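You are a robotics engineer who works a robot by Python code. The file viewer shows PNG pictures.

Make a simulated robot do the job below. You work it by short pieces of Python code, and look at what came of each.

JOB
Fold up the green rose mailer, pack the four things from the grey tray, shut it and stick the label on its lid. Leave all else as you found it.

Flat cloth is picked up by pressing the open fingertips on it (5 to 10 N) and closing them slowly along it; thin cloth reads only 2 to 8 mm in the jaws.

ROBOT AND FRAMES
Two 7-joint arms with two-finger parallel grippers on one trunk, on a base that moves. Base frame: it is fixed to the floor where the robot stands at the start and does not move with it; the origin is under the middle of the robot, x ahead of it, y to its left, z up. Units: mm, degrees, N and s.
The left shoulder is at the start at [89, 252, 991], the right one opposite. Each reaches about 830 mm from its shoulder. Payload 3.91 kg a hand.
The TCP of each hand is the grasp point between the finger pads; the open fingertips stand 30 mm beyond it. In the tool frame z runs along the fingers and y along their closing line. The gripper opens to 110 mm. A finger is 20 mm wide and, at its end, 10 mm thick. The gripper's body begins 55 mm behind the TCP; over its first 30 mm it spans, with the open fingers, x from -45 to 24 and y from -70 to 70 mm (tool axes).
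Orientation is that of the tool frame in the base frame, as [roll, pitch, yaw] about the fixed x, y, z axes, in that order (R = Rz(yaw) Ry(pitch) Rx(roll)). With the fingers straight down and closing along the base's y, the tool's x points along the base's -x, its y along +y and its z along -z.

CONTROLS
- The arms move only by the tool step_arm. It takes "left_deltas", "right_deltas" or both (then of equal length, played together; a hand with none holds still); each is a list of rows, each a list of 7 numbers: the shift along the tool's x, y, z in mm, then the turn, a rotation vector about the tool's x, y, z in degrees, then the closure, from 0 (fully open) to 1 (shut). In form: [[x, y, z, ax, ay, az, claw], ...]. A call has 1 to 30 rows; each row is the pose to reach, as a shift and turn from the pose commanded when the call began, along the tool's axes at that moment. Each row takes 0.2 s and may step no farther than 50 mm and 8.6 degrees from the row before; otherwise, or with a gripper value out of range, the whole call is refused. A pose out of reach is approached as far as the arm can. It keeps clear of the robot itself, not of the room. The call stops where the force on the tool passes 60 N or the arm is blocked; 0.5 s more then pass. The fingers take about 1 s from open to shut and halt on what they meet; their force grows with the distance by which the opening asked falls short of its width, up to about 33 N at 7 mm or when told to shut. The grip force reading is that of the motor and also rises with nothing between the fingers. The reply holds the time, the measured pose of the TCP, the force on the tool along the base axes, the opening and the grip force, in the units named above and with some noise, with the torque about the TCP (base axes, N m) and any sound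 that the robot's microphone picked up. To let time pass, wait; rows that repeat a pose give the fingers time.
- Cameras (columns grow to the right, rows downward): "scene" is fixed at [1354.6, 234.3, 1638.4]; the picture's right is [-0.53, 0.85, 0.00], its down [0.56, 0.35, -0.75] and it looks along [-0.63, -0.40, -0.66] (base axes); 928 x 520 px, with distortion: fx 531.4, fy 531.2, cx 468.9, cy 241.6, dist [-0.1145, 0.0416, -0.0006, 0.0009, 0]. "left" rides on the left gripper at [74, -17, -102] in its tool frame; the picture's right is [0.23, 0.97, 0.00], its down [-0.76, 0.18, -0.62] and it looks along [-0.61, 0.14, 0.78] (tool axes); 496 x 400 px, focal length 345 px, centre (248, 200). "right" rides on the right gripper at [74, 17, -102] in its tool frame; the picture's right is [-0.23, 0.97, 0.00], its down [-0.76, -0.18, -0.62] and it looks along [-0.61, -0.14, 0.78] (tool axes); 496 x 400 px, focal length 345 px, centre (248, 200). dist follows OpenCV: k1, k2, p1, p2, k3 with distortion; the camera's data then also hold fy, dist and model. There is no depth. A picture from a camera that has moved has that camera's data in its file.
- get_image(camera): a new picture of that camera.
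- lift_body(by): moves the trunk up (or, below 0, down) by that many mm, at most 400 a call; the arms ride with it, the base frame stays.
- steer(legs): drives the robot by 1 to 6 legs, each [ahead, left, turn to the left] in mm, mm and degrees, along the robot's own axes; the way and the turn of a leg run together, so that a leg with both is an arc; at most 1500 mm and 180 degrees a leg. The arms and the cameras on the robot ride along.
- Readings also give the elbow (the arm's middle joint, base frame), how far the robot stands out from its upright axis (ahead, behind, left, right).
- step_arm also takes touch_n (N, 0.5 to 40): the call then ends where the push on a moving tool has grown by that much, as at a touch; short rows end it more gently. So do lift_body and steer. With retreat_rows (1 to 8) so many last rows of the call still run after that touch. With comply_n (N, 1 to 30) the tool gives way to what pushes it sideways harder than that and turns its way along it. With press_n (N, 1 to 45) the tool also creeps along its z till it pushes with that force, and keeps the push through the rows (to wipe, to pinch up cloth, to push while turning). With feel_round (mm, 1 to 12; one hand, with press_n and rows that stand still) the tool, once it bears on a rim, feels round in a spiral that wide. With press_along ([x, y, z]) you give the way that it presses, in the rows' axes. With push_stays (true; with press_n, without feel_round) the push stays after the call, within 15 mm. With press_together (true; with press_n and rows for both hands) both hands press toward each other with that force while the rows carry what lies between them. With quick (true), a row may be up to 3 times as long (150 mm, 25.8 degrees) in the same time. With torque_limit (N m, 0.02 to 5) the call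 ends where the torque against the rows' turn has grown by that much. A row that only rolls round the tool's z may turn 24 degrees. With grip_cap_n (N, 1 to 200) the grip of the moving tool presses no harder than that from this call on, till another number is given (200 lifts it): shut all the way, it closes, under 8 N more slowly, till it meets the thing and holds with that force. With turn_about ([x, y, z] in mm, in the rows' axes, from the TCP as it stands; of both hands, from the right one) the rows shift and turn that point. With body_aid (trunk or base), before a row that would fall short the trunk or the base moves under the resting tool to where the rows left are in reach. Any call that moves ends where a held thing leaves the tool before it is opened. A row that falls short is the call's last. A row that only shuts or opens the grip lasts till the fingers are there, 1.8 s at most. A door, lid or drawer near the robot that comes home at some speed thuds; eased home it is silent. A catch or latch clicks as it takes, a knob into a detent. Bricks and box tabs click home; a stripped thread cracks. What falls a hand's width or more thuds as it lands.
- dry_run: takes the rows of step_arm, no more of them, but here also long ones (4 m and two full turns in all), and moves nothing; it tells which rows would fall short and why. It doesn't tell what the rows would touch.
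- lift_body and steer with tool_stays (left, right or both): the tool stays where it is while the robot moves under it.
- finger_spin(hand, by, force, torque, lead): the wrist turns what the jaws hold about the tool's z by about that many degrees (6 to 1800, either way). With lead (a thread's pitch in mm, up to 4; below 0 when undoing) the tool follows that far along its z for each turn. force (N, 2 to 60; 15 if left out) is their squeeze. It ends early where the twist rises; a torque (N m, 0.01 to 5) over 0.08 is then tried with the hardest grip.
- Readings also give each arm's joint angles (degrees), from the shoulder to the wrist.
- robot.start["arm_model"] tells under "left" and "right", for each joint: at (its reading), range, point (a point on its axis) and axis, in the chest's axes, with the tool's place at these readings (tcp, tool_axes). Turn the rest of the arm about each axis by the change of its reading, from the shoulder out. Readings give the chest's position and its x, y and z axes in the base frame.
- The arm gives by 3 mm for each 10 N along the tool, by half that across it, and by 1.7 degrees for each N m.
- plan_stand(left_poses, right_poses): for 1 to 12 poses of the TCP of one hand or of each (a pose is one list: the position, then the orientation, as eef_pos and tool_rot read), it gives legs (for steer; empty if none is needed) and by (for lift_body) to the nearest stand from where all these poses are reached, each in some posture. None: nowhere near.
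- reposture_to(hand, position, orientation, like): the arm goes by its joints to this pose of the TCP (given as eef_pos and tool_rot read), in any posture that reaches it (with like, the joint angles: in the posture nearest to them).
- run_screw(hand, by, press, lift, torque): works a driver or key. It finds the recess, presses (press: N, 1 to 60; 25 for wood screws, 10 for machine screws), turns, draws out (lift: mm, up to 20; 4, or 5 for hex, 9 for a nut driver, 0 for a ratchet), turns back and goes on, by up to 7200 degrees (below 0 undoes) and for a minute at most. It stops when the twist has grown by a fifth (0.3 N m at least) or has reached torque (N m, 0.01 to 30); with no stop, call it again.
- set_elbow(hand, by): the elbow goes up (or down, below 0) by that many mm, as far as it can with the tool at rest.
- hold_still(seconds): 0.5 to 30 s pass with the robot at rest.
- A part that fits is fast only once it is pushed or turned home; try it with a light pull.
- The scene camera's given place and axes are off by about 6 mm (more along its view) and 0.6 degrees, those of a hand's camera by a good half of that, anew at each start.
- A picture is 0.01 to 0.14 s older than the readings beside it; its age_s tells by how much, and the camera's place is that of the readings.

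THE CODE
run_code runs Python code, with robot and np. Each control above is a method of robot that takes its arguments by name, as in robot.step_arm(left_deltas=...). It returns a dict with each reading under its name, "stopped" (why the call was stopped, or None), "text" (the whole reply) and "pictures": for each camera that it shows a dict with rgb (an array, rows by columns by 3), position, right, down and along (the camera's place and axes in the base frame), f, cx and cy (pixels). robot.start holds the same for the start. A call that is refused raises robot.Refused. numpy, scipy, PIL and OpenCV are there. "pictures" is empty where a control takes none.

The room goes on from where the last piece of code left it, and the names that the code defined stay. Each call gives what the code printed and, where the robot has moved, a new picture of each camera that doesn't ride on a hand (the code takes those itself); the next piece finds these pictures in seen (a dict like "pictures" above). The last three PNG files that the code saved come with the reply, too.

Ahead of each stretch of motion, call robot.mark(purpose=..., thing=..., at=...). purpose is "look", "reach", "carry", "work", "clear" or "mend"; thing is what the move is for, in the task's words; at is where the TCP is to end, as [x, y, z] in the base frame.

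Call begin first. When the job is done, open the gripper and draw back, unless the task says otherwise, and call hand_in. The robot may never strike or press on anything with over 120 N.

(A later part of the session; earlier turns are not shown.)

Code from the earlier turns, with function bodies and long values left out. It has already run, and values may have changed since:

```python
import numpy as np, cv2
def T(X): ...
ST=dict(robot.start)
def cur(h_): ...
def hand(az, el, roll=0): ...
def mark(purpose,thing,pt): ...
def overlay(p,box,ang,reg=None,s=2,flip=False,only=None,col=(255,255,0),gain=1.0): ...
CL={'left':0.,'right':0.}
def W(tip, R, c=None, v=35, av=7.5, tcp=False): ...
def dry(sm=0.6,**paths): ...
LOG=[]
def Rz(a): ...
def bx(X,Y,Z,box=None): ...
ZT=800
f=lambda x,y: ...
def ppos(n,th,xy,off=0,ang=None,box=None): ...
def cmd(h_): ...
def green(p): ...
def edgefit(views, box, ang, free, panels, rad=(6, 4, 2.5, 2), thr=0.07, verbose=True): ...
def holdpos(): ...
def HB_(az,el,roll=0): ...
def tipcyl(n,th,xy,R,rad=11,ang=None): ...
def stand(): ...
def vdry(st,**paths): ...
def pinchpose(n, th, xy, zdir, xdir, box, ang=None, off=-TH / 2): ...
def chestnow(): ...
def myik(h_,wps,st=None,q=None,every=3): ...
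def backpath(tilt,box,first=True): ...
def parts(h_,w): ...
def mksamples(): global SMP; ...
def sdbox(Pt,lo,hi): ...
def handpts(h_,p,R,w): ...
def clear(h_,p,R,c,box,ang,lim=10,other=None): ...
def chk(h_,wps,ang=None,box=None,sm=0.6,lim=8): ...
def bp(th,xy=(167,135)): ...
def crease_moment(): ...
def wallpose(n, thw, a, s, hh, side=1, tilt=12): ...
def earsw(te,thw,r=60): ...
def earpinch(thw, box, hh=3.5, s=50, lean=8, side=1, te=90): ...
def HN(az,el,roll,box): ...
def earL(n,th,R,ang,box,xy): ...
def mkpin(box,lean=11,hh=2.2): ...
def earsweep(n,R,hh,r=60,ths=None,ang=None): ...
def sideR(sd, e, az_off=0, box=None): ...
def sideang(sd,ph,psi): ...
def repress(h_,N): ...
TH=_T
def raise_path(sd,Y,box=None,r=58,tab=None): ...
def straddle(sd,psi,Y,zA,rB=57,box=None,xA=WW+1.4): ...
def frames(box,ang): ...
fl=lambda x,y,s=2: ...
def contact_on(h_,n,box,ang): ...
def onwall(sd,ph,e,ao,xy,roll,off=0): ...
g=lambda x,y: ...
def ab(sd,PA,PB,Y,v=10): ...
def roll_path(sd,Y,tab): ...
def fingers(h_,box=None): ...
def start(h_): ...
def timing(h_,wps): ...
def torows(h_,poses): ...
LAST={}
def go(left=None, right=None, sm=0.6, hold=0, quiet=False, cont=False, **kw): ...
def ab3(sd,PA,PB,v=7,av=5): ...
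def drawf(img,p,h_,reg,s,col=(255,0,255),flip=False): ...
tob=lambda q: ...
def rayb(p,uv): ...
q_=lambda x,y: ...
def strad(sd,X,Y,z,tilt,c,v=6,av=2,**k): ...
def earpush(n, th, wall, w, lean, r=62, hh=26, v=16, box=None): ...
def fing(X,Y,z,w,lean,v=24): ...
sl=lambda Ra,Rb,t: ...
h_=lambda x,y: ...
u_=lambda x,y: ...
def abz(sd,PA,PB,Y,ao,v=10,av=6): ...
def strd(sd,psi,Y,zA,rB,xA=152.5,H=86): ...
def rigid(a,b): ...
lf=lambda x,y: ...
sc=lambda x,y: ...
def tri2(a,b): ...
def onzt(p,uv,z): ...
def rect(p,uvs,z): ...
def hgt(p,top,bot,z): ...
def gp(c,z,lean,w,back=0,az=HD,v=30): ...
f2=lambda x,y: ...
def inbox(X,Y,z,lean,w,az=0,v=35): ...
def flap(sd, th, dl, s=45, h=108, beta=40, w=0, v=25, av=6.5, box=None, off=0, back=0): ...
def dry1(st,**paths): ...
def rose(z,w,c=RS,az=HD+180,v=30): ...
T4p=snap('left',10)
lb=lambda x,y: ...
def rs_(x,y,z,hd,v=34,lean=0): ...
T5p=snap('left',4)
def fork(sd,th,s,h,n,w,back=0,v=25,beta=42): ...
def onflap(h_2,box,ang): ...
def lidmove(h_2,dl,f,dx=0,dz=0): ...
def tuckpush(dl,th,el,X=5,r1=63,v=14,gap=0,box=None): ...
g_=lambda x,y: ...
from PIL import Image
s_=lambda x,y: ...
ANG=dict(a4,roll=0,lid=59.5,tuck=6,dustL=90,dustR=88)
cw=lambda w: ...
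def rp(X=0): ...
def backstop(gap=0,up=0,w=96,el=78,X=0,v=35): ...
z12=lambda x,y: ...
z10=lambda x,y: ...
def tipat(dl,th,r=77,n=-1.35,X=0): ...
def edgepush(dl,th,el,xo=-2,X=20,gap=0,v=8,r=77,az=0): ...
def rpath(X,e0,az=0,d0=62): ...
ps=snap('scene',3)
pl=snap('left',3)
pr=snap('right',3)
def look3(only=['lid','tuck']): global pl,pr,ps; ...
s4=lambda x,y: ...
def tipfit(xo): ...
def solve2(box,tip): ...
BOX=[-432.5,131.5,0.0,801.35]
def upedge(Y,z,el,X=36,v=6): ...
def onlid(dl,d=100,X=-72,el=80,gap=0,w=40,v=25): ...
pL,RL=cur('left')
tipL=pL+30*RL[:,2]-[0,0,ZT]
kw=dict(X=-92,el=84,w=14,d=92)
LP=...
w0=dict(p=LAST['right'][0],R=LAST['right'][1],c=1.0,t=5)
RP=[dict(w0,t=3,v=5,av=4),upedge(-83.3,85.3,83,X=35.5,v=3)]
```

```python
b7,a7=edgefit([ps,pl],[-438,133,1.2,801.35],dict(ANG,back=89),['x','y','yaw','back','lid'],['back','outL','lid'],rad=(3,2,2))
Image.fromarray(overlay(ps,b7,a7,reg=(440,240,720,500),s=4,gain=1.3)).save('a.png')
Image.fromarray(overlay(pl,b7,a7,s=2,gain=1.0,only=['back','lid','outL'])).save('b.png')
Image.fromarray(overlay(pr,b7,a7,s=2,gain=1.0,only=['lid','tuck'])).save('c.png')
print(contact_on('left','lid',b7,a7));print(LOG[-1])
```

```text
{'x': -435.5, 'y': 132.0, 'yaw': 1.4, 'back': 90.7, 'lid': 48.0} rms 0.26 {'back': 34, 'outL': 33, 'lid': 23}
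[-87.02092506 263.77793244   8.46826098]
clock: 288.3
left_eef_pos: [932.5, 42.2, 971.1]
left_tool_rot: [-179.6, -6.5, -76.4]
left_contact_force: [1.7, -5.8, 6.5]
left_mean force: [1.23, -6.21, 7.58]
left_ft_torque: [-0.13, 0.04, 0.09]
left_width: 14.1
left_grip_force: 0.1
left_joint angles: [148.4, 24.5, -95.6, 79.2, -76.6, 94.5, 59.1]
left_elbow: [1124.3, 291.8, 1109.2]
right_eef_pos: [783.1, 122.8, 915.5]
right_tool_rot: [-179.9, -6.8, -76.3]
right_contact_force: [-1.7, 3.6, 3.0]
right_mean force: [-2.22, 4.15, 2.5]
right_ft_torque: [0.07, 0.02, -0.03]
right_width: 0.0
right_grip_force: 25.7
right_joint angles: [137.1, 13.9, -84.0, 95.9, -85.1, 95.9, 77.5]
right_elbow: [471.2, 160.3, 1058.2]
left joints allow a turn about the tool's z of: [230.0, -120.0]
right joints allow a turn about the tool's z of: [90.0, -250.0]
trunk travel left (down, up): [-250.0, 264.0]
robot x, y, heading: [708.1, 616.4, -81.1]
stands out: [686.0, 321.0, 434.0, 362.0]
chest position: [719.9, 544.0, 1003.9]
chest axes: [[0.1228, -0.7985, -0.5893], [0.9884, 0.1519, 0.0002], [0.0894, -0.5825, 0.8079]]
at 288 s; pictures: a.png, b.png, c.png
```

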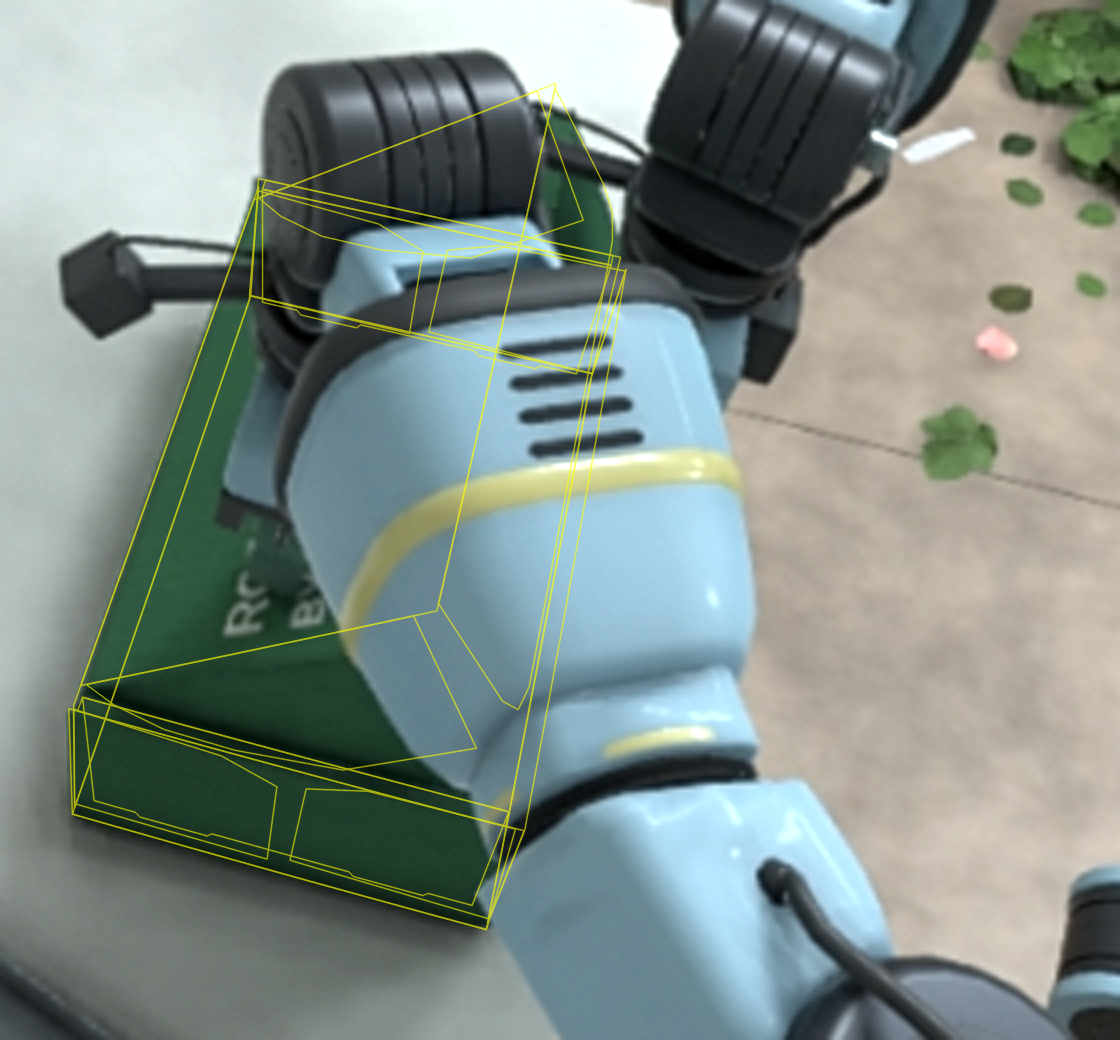

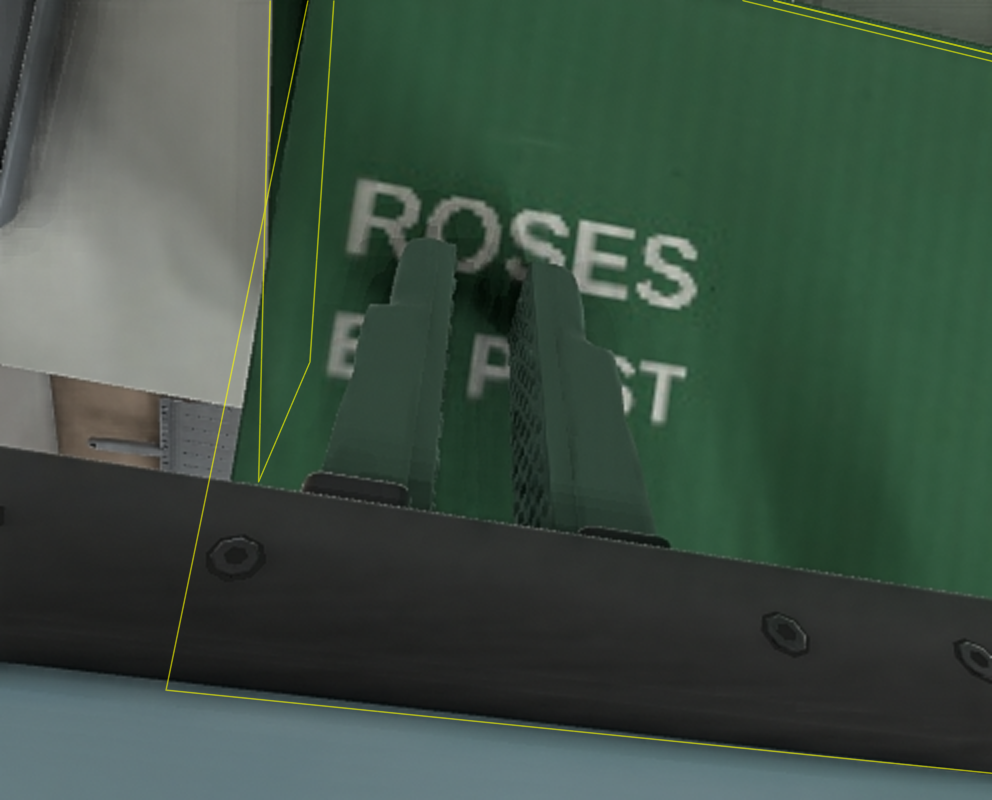

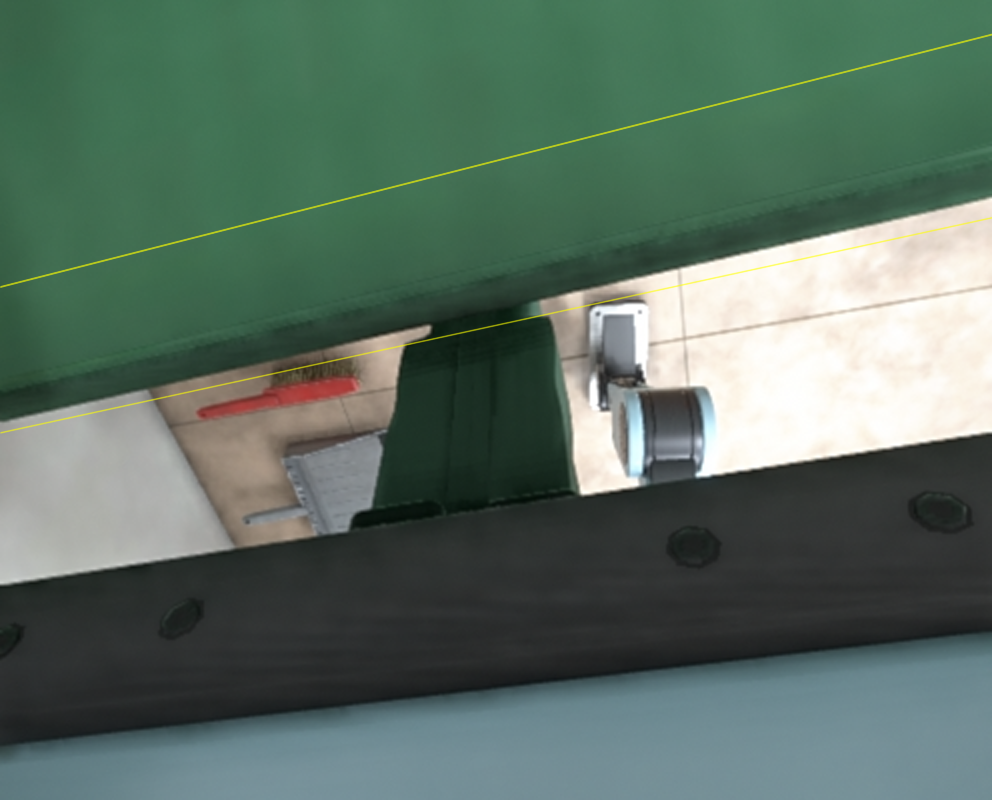

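```python
BOX=[-435.5,132.0,1.4,801.35];ANG.update(back=90.7,lid=54.5)
c_=contact_on('left','lid',BOX,ANG);print(c_)
RL=LAST['left'][1]
def onlid2(dl,v=5,d=c_[1]-172.6,X=c_[0],gap=0):
    Rf,t=frames(BOX,dict(ANG,lid=dl))['lid'];C=Rf@[X,172.6+d,-TH-gap]+t-[0,0,ZT];return W(C+RL[:,0]*9,RL,CL['left'],v=v,av=5)
print(onlid2(54.5)['p'],LAST['left'][0],cur('left')[0])
LP=[onlid2(a,v=4) for a in (60,65,70)]
mark('work','mailer lid',LP[-1]['p'])
r=go(left=LP,hold=2,cont=True,touch_n=16)
ANG.update(lid=68,tuck=101);print(contact_on('left','lid',BOX,ANG));look3()
```

```text
[-87.14031369 264.15560807  -2.03930963]
[-522.91118178  147.83339132  970.48064861] [-524.5         147.65381953  969.93276436] [-523.34755143  147.95820496  971.1       ]
left tcp [-522.8  134.7  948.8] tip [-523.   137.8  119. ] z [-0.01  0.1  -0.99] F [-0.7  0.6  2.6] w 13.8 g 0.0 q [147  26 -96  83 -77  93  62]
right tcp [-397.4   34.5  915.6] tip [-397.5   38.    85.8] z [-0.    0.12 -0.99] F [ 1.  -3.6  1.8] w 0.0 g 25.7 q [137  14 -84  96 -85  96  77]
t 290.3 ['left_mean force: [0.58, -0.31, 3.07]', 'right_mean force: [-1.74, 2.86, 1.68]', "left joints allow a turn about the tool's z of: [230.0, -110.0]"]
[-87.00916176 265.74555102   2.2946115 ]
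at 290 s; pictures: scene, a.png, b.png, c.png
```

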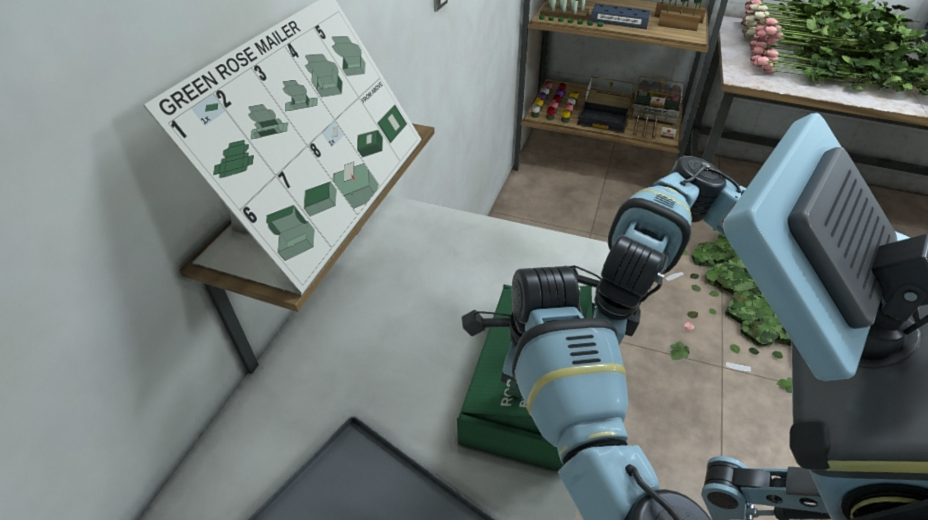

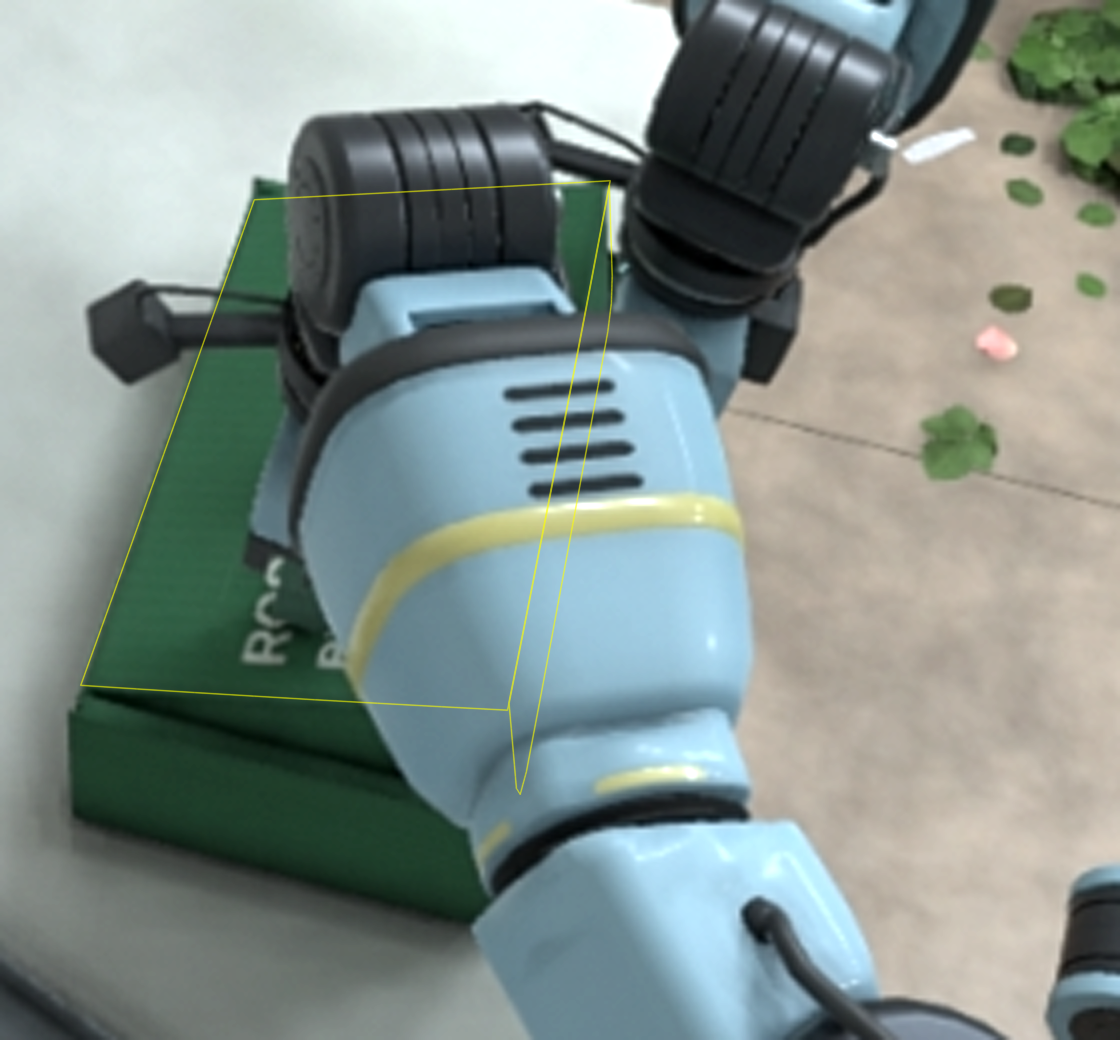

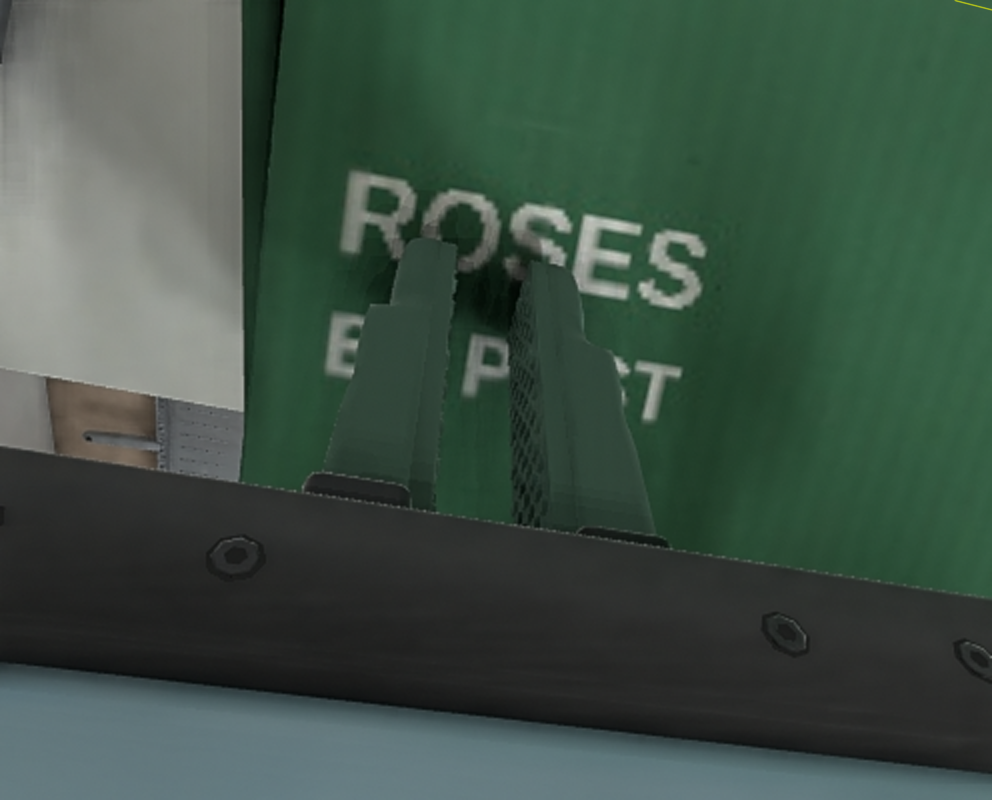

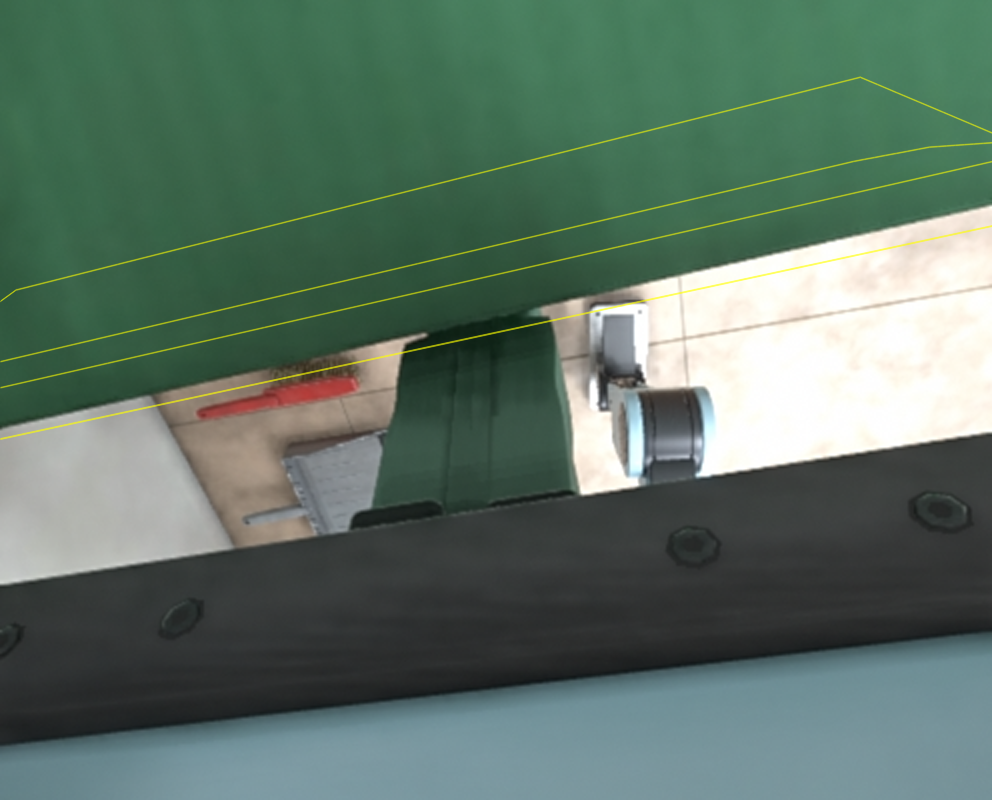

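```python
RP=[upedge(-93,92,80,X=38,v=6),upedge(-112,108,72,X=55,v=18),W(bx(125,-118,170),hand(8,58),1.0,v=30)]
LP=[dict(onlid2(70.5),t=2),onlid2(76,v=4),onlid2(81,v=4),onlid2(86,v=4)]
print(dry(left=LP,right=RP))
mark('work','mailer lid',LP[-1]['p'])
r=go(left=LP,right=RP,hold=2,cont=True,touch_n=18)
ANG.update(lid=85,tuck=92);print(contact_on('left','lid',BOX,ANG));look3()
```

```text
dry 9 every row is in reach
True
left tcp [-521.9  130.6  924.5] tip [-522.1  133.7   94.7] z [-0.    0.1  -0.99] F [0.7 0.9 4.5] w 14.0 g 0.2 q [145  27 -97  87 -78  91  64]
right tcp [-303.4    2.6  995.4] tip [-305.5   18.4  170. ] z [-0.07  0.53 -0.85] F [0.8 0.  0.3] w 0.0 g 26.0 q [146  35 -78 123 -95  92  75]
t 296.3 ['left_mean force: [-0.07, -0.99, 3.99]', 'right_mean force: [-0.2, -0.38, -0.01]', "left joints allow a turn about the tool's z of: [230.0, -110.0]", "right joints allow a turn about the tool's z of: [100.0, -240.0]"]
[-86.43551517 261.99822413  -0.9710084 ]
at 296 s; pictures: scene, a.png, b.png, c.png
```

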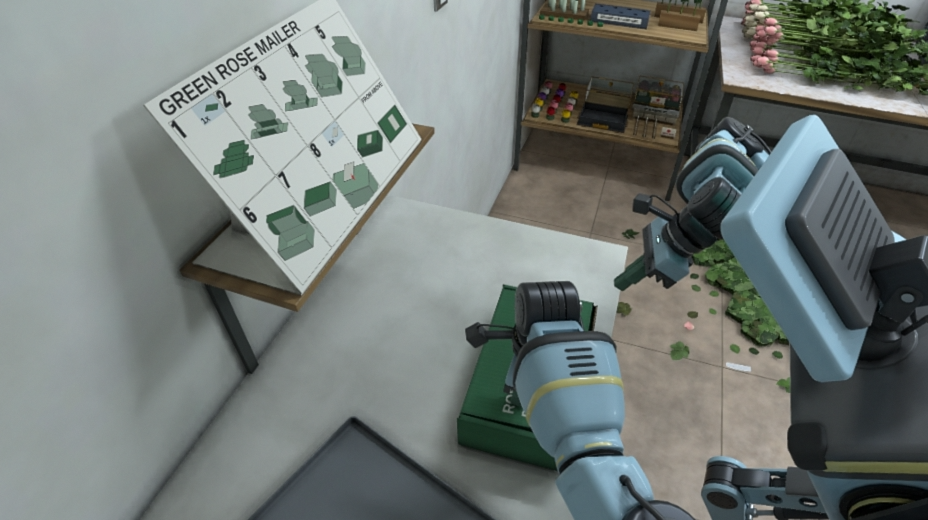

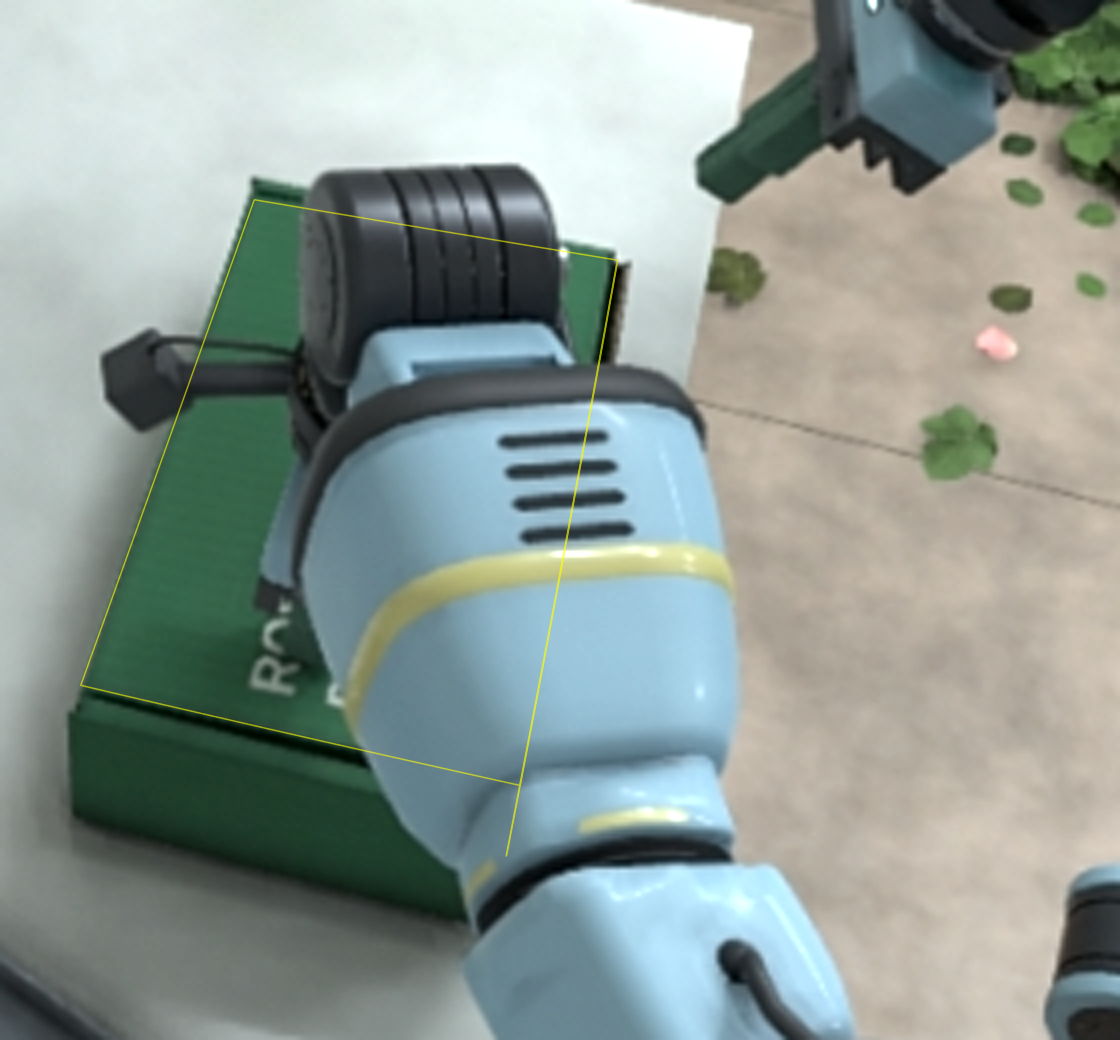

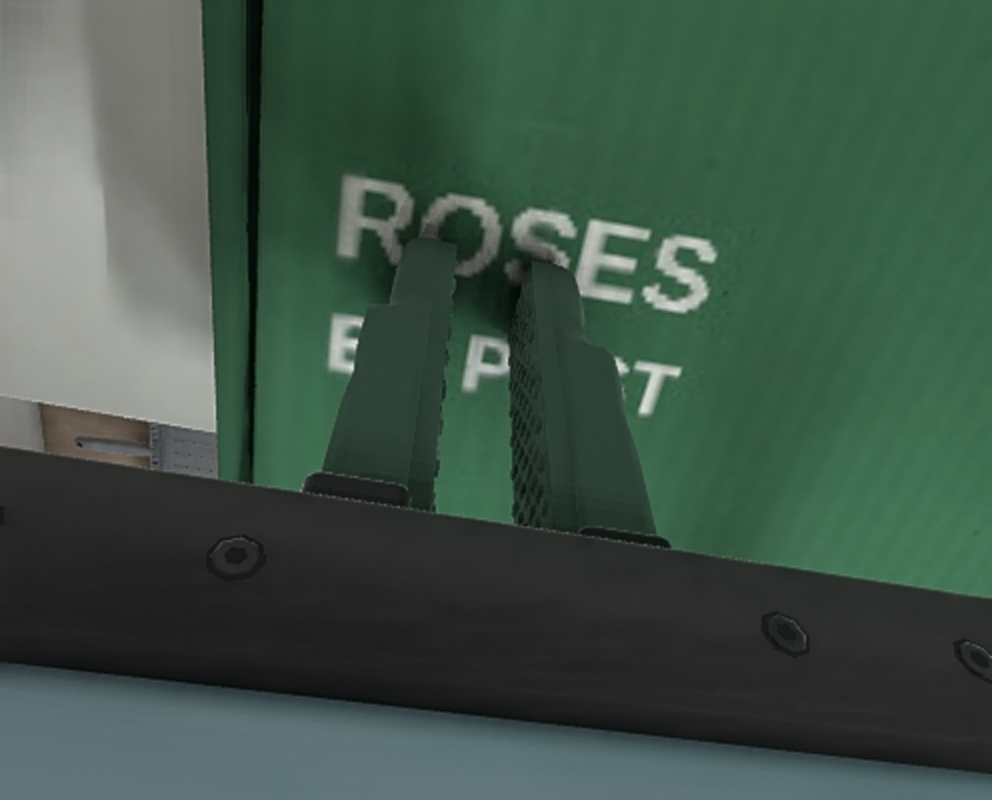

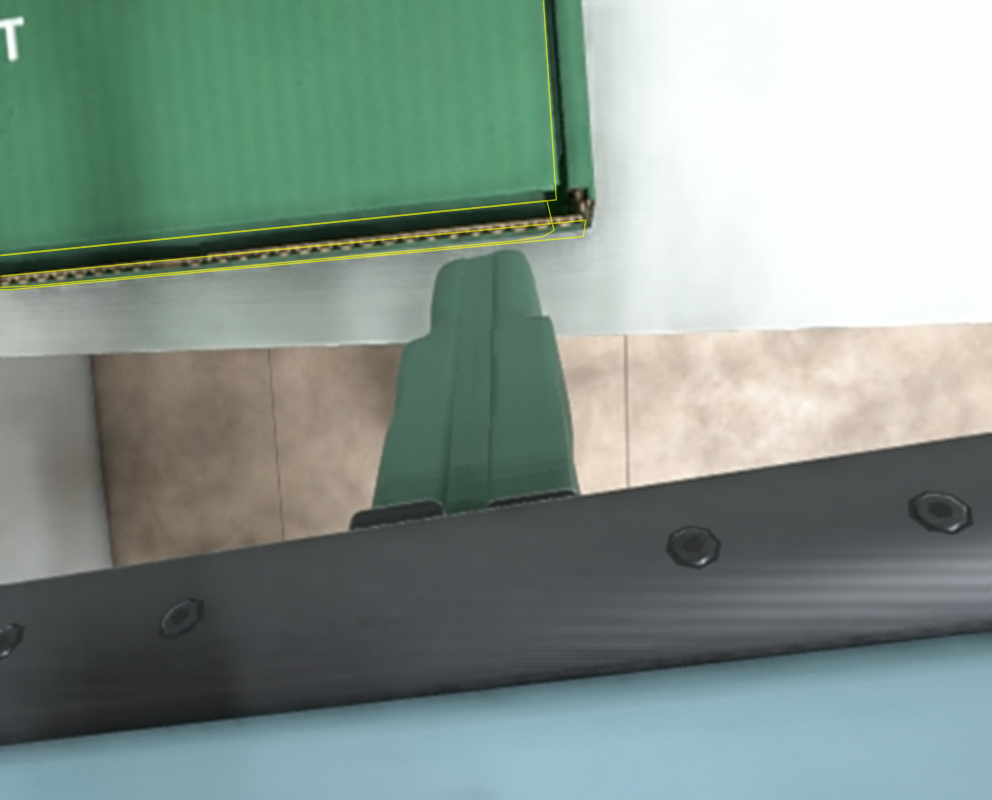

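```python
LP=[onlid2(93.5,v=2.5)]
mark('work','mailer lid',onlid2(90)['p'])
r=go(left=LP,hold=2,cont=True,touch_n=9)
for a in (88,90,92): print(a,contact_on('left','lid',BOX,dict(ANG,lid=a)))
ANG.update(lid=90,tuck=88);look3()
```

```text
left tcp [-522.6  130.3  916.3] tip [-522.7  133.5   86.5] z [-0.    0.11 -0.99] F [ 0.2  2.7 11.2] w 14.2 g 0.4 q [145  27 -97  88 -79  90  64]
right tcp [-303.4    2.2  995.2] tip [-305.5   18.   169.8] z [-0.07  0.53 -0.85] F [-0.9 -0.6 -0.6] w 0.0 g 25.6 q [146  35 -78 123 -95  92  75]
t 297.9 ['left_mean force: [0.83, -1.48, 11.35]', 'right_mean force: [-0.13, 0.12, 0.09]', "left joints allow a turn about the tool's z of: [230.0, -110.0]"]
88 [-87.14561636 260.14269506   2.3532714 ]
90 [-87.1419179  258.92840346  -0.82087849]
92 [-87.13815926 257.59661071  -3.90750667]
at 298 s; pictures: scene, a.png, b.png, c.png
```

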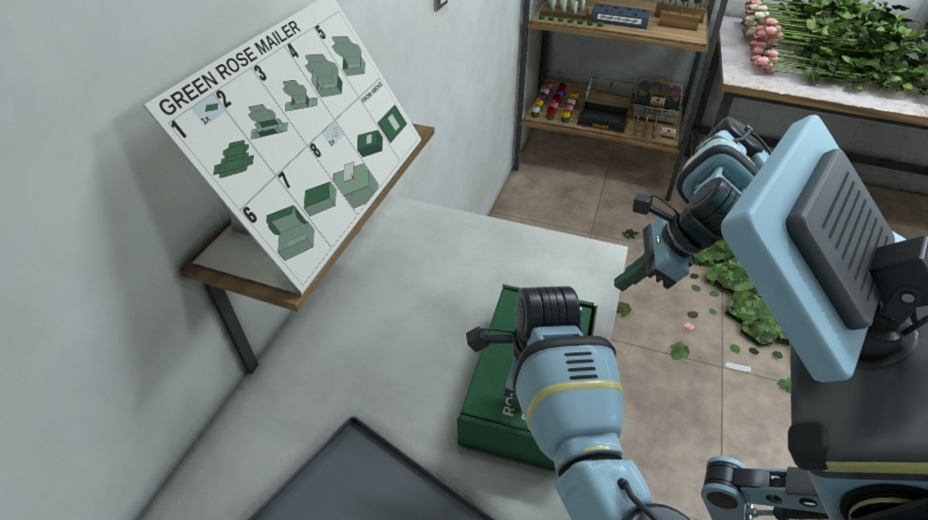

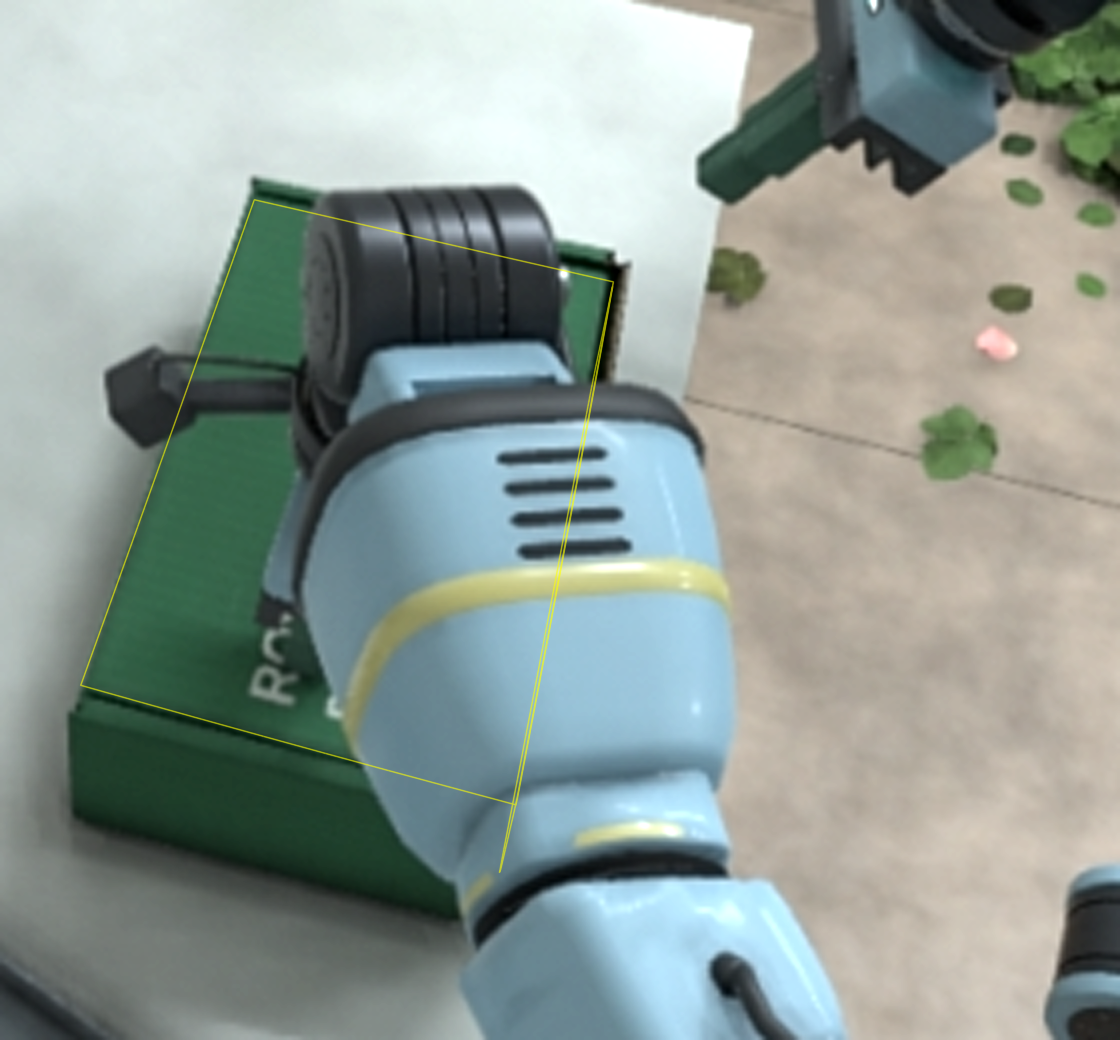

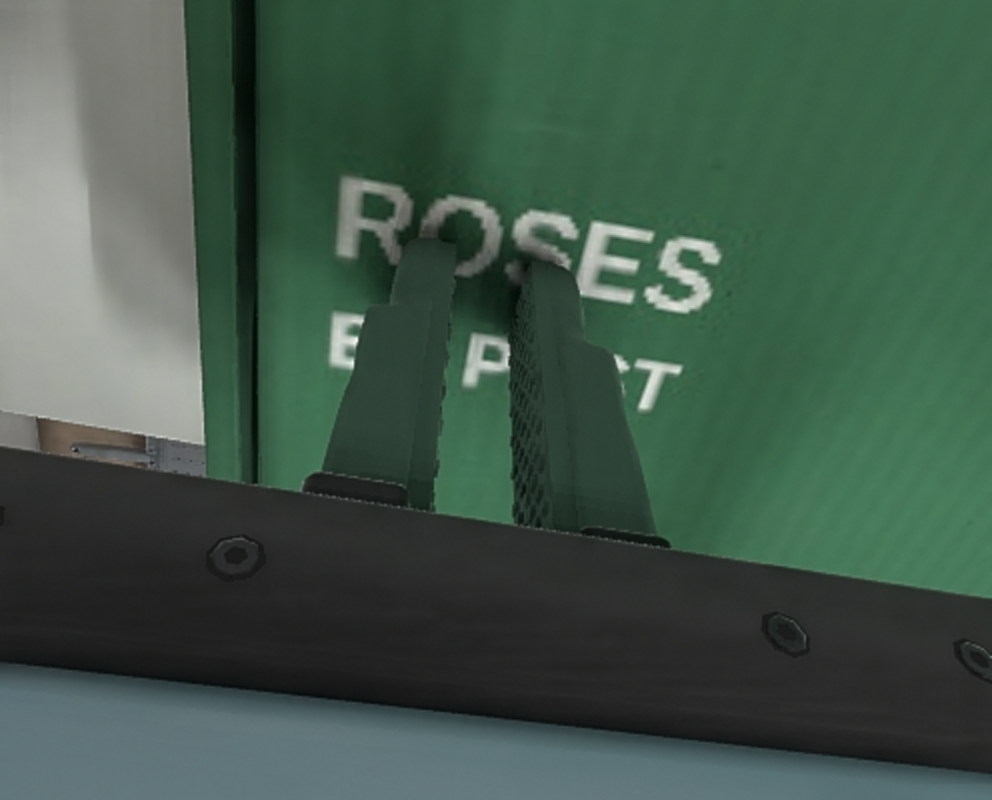

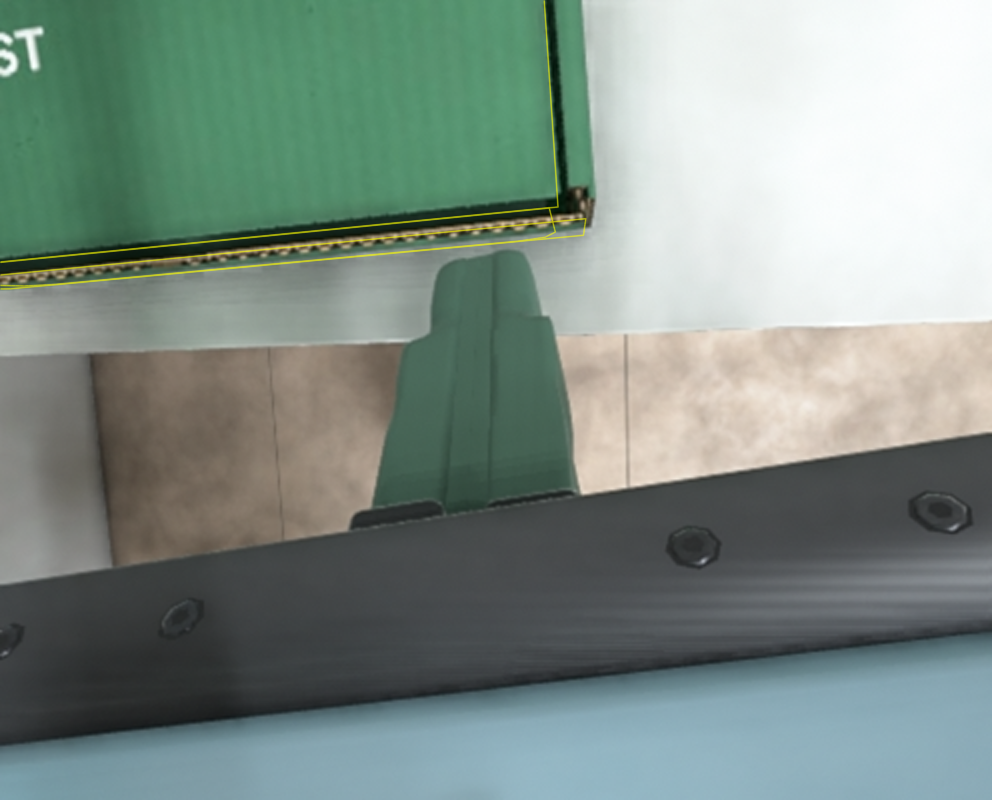

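```python
Image.fromarray(overlay(T4p,None,None,s=2,gain=1.3)).save('a.png')
Image.fromarray(overlay(T5p,None,None,s=2)).save('b.png')
Image.fromarray(overlay(ps,None,None,reg=(300,90,420,220),s=8)).save('c.png')
print(T(T4p['position']),T(T5p['position']))
print(ST['stands out'])
```

```text
[-715.02019856  116.3621782  1089.0370761 ] [-417.75601673  129.5664395  1043.70239574]
[670.0, 322.0, 448.0, 488.0]
at 298 s; pictures: a.png, b.png, c.png
```

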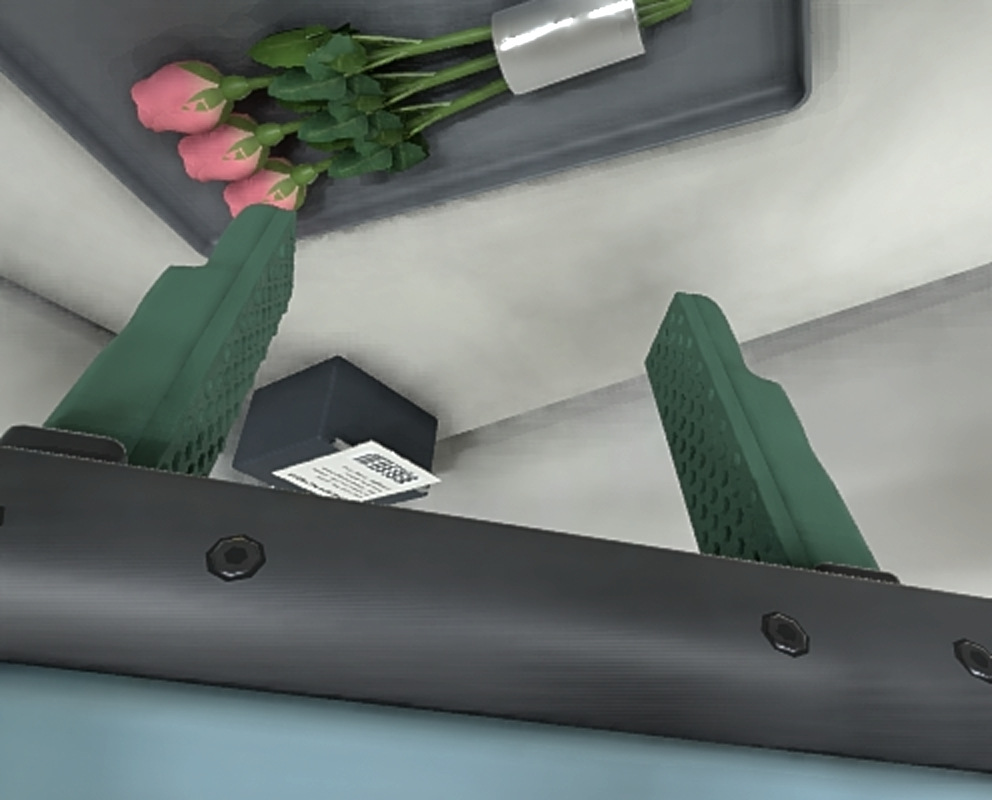

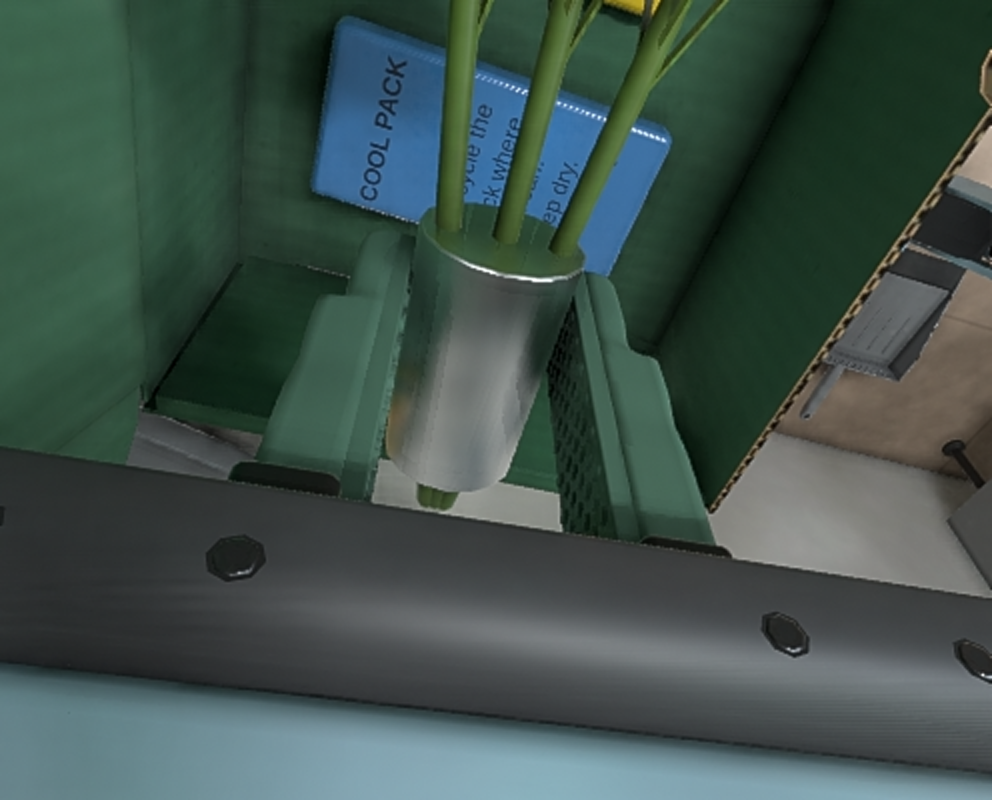

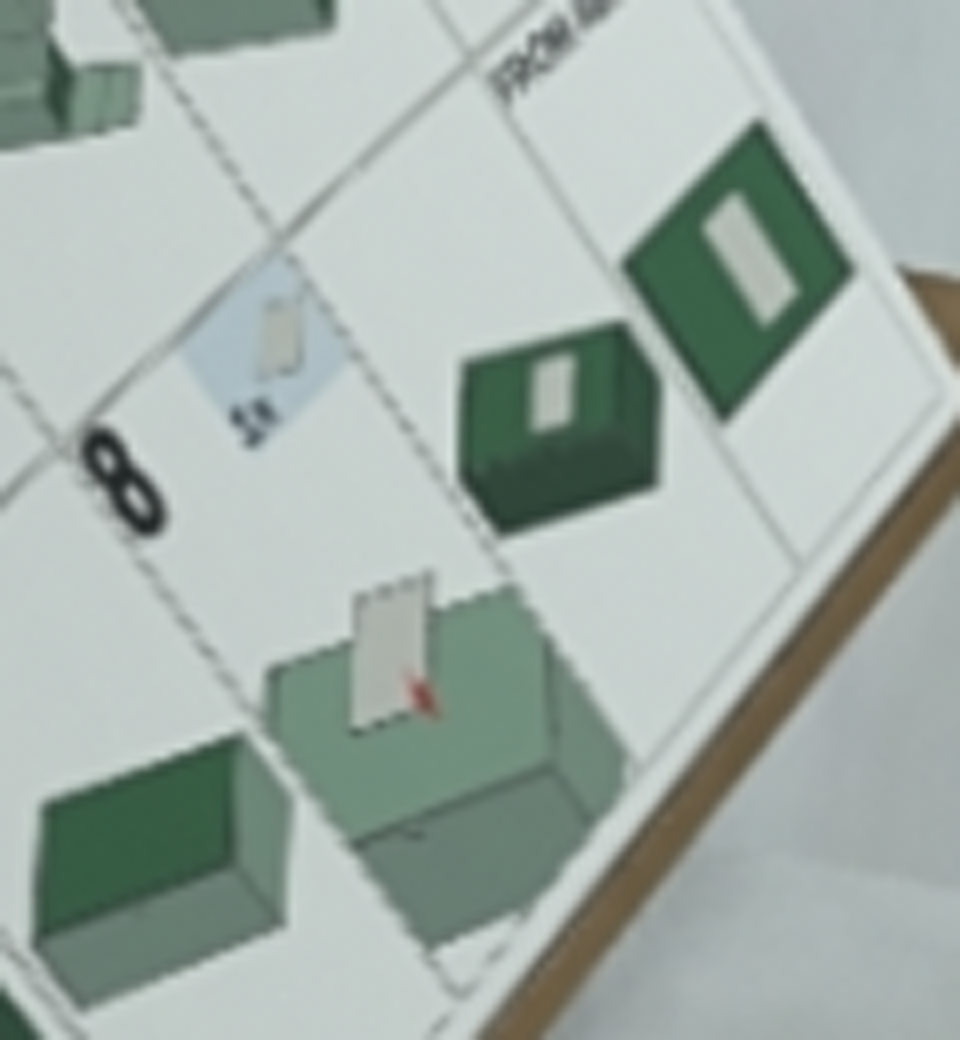

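```python
Hm=cv2.getPerspectiveTransform(np.float32([[622,263],[760,120],[853,270],[724,422]]),np.float32([[-148.5,90],[148.5,90],[148.5,-90],[-148.5,-90]]))
print(cv2.perspectiveTransform(np.float32([[[703,226],[737,190],[799,291],[766,327]]]),Hm).round())
Image.fromarray(overlay(T4p,None,None,reg=(105,165,235,265),s=8,gain=1.6)[::-1,::-1].copy()).save('a.png')
# print extents on the lid, from the left camera
for uv in [h_(336,175),h_(724,243),h_(716,315),h_(683,365),h_(660,413)]: print(tob(onzt(pl,uv,87)+[0,0,ZT]))
```

```text
[[[-18.  57.]
  [ 57.  57.]
  [ 55. -61.]
  [-19. -59.]]]
[-120.7   23.2   87. ]
[-39.2  24.6  87. ]
[-34.7   8.3  87. ]
[-37.6  -5.5  87. ]
[-38.6 -19.5  87. ]
at 298 s; pictures: a.png
```

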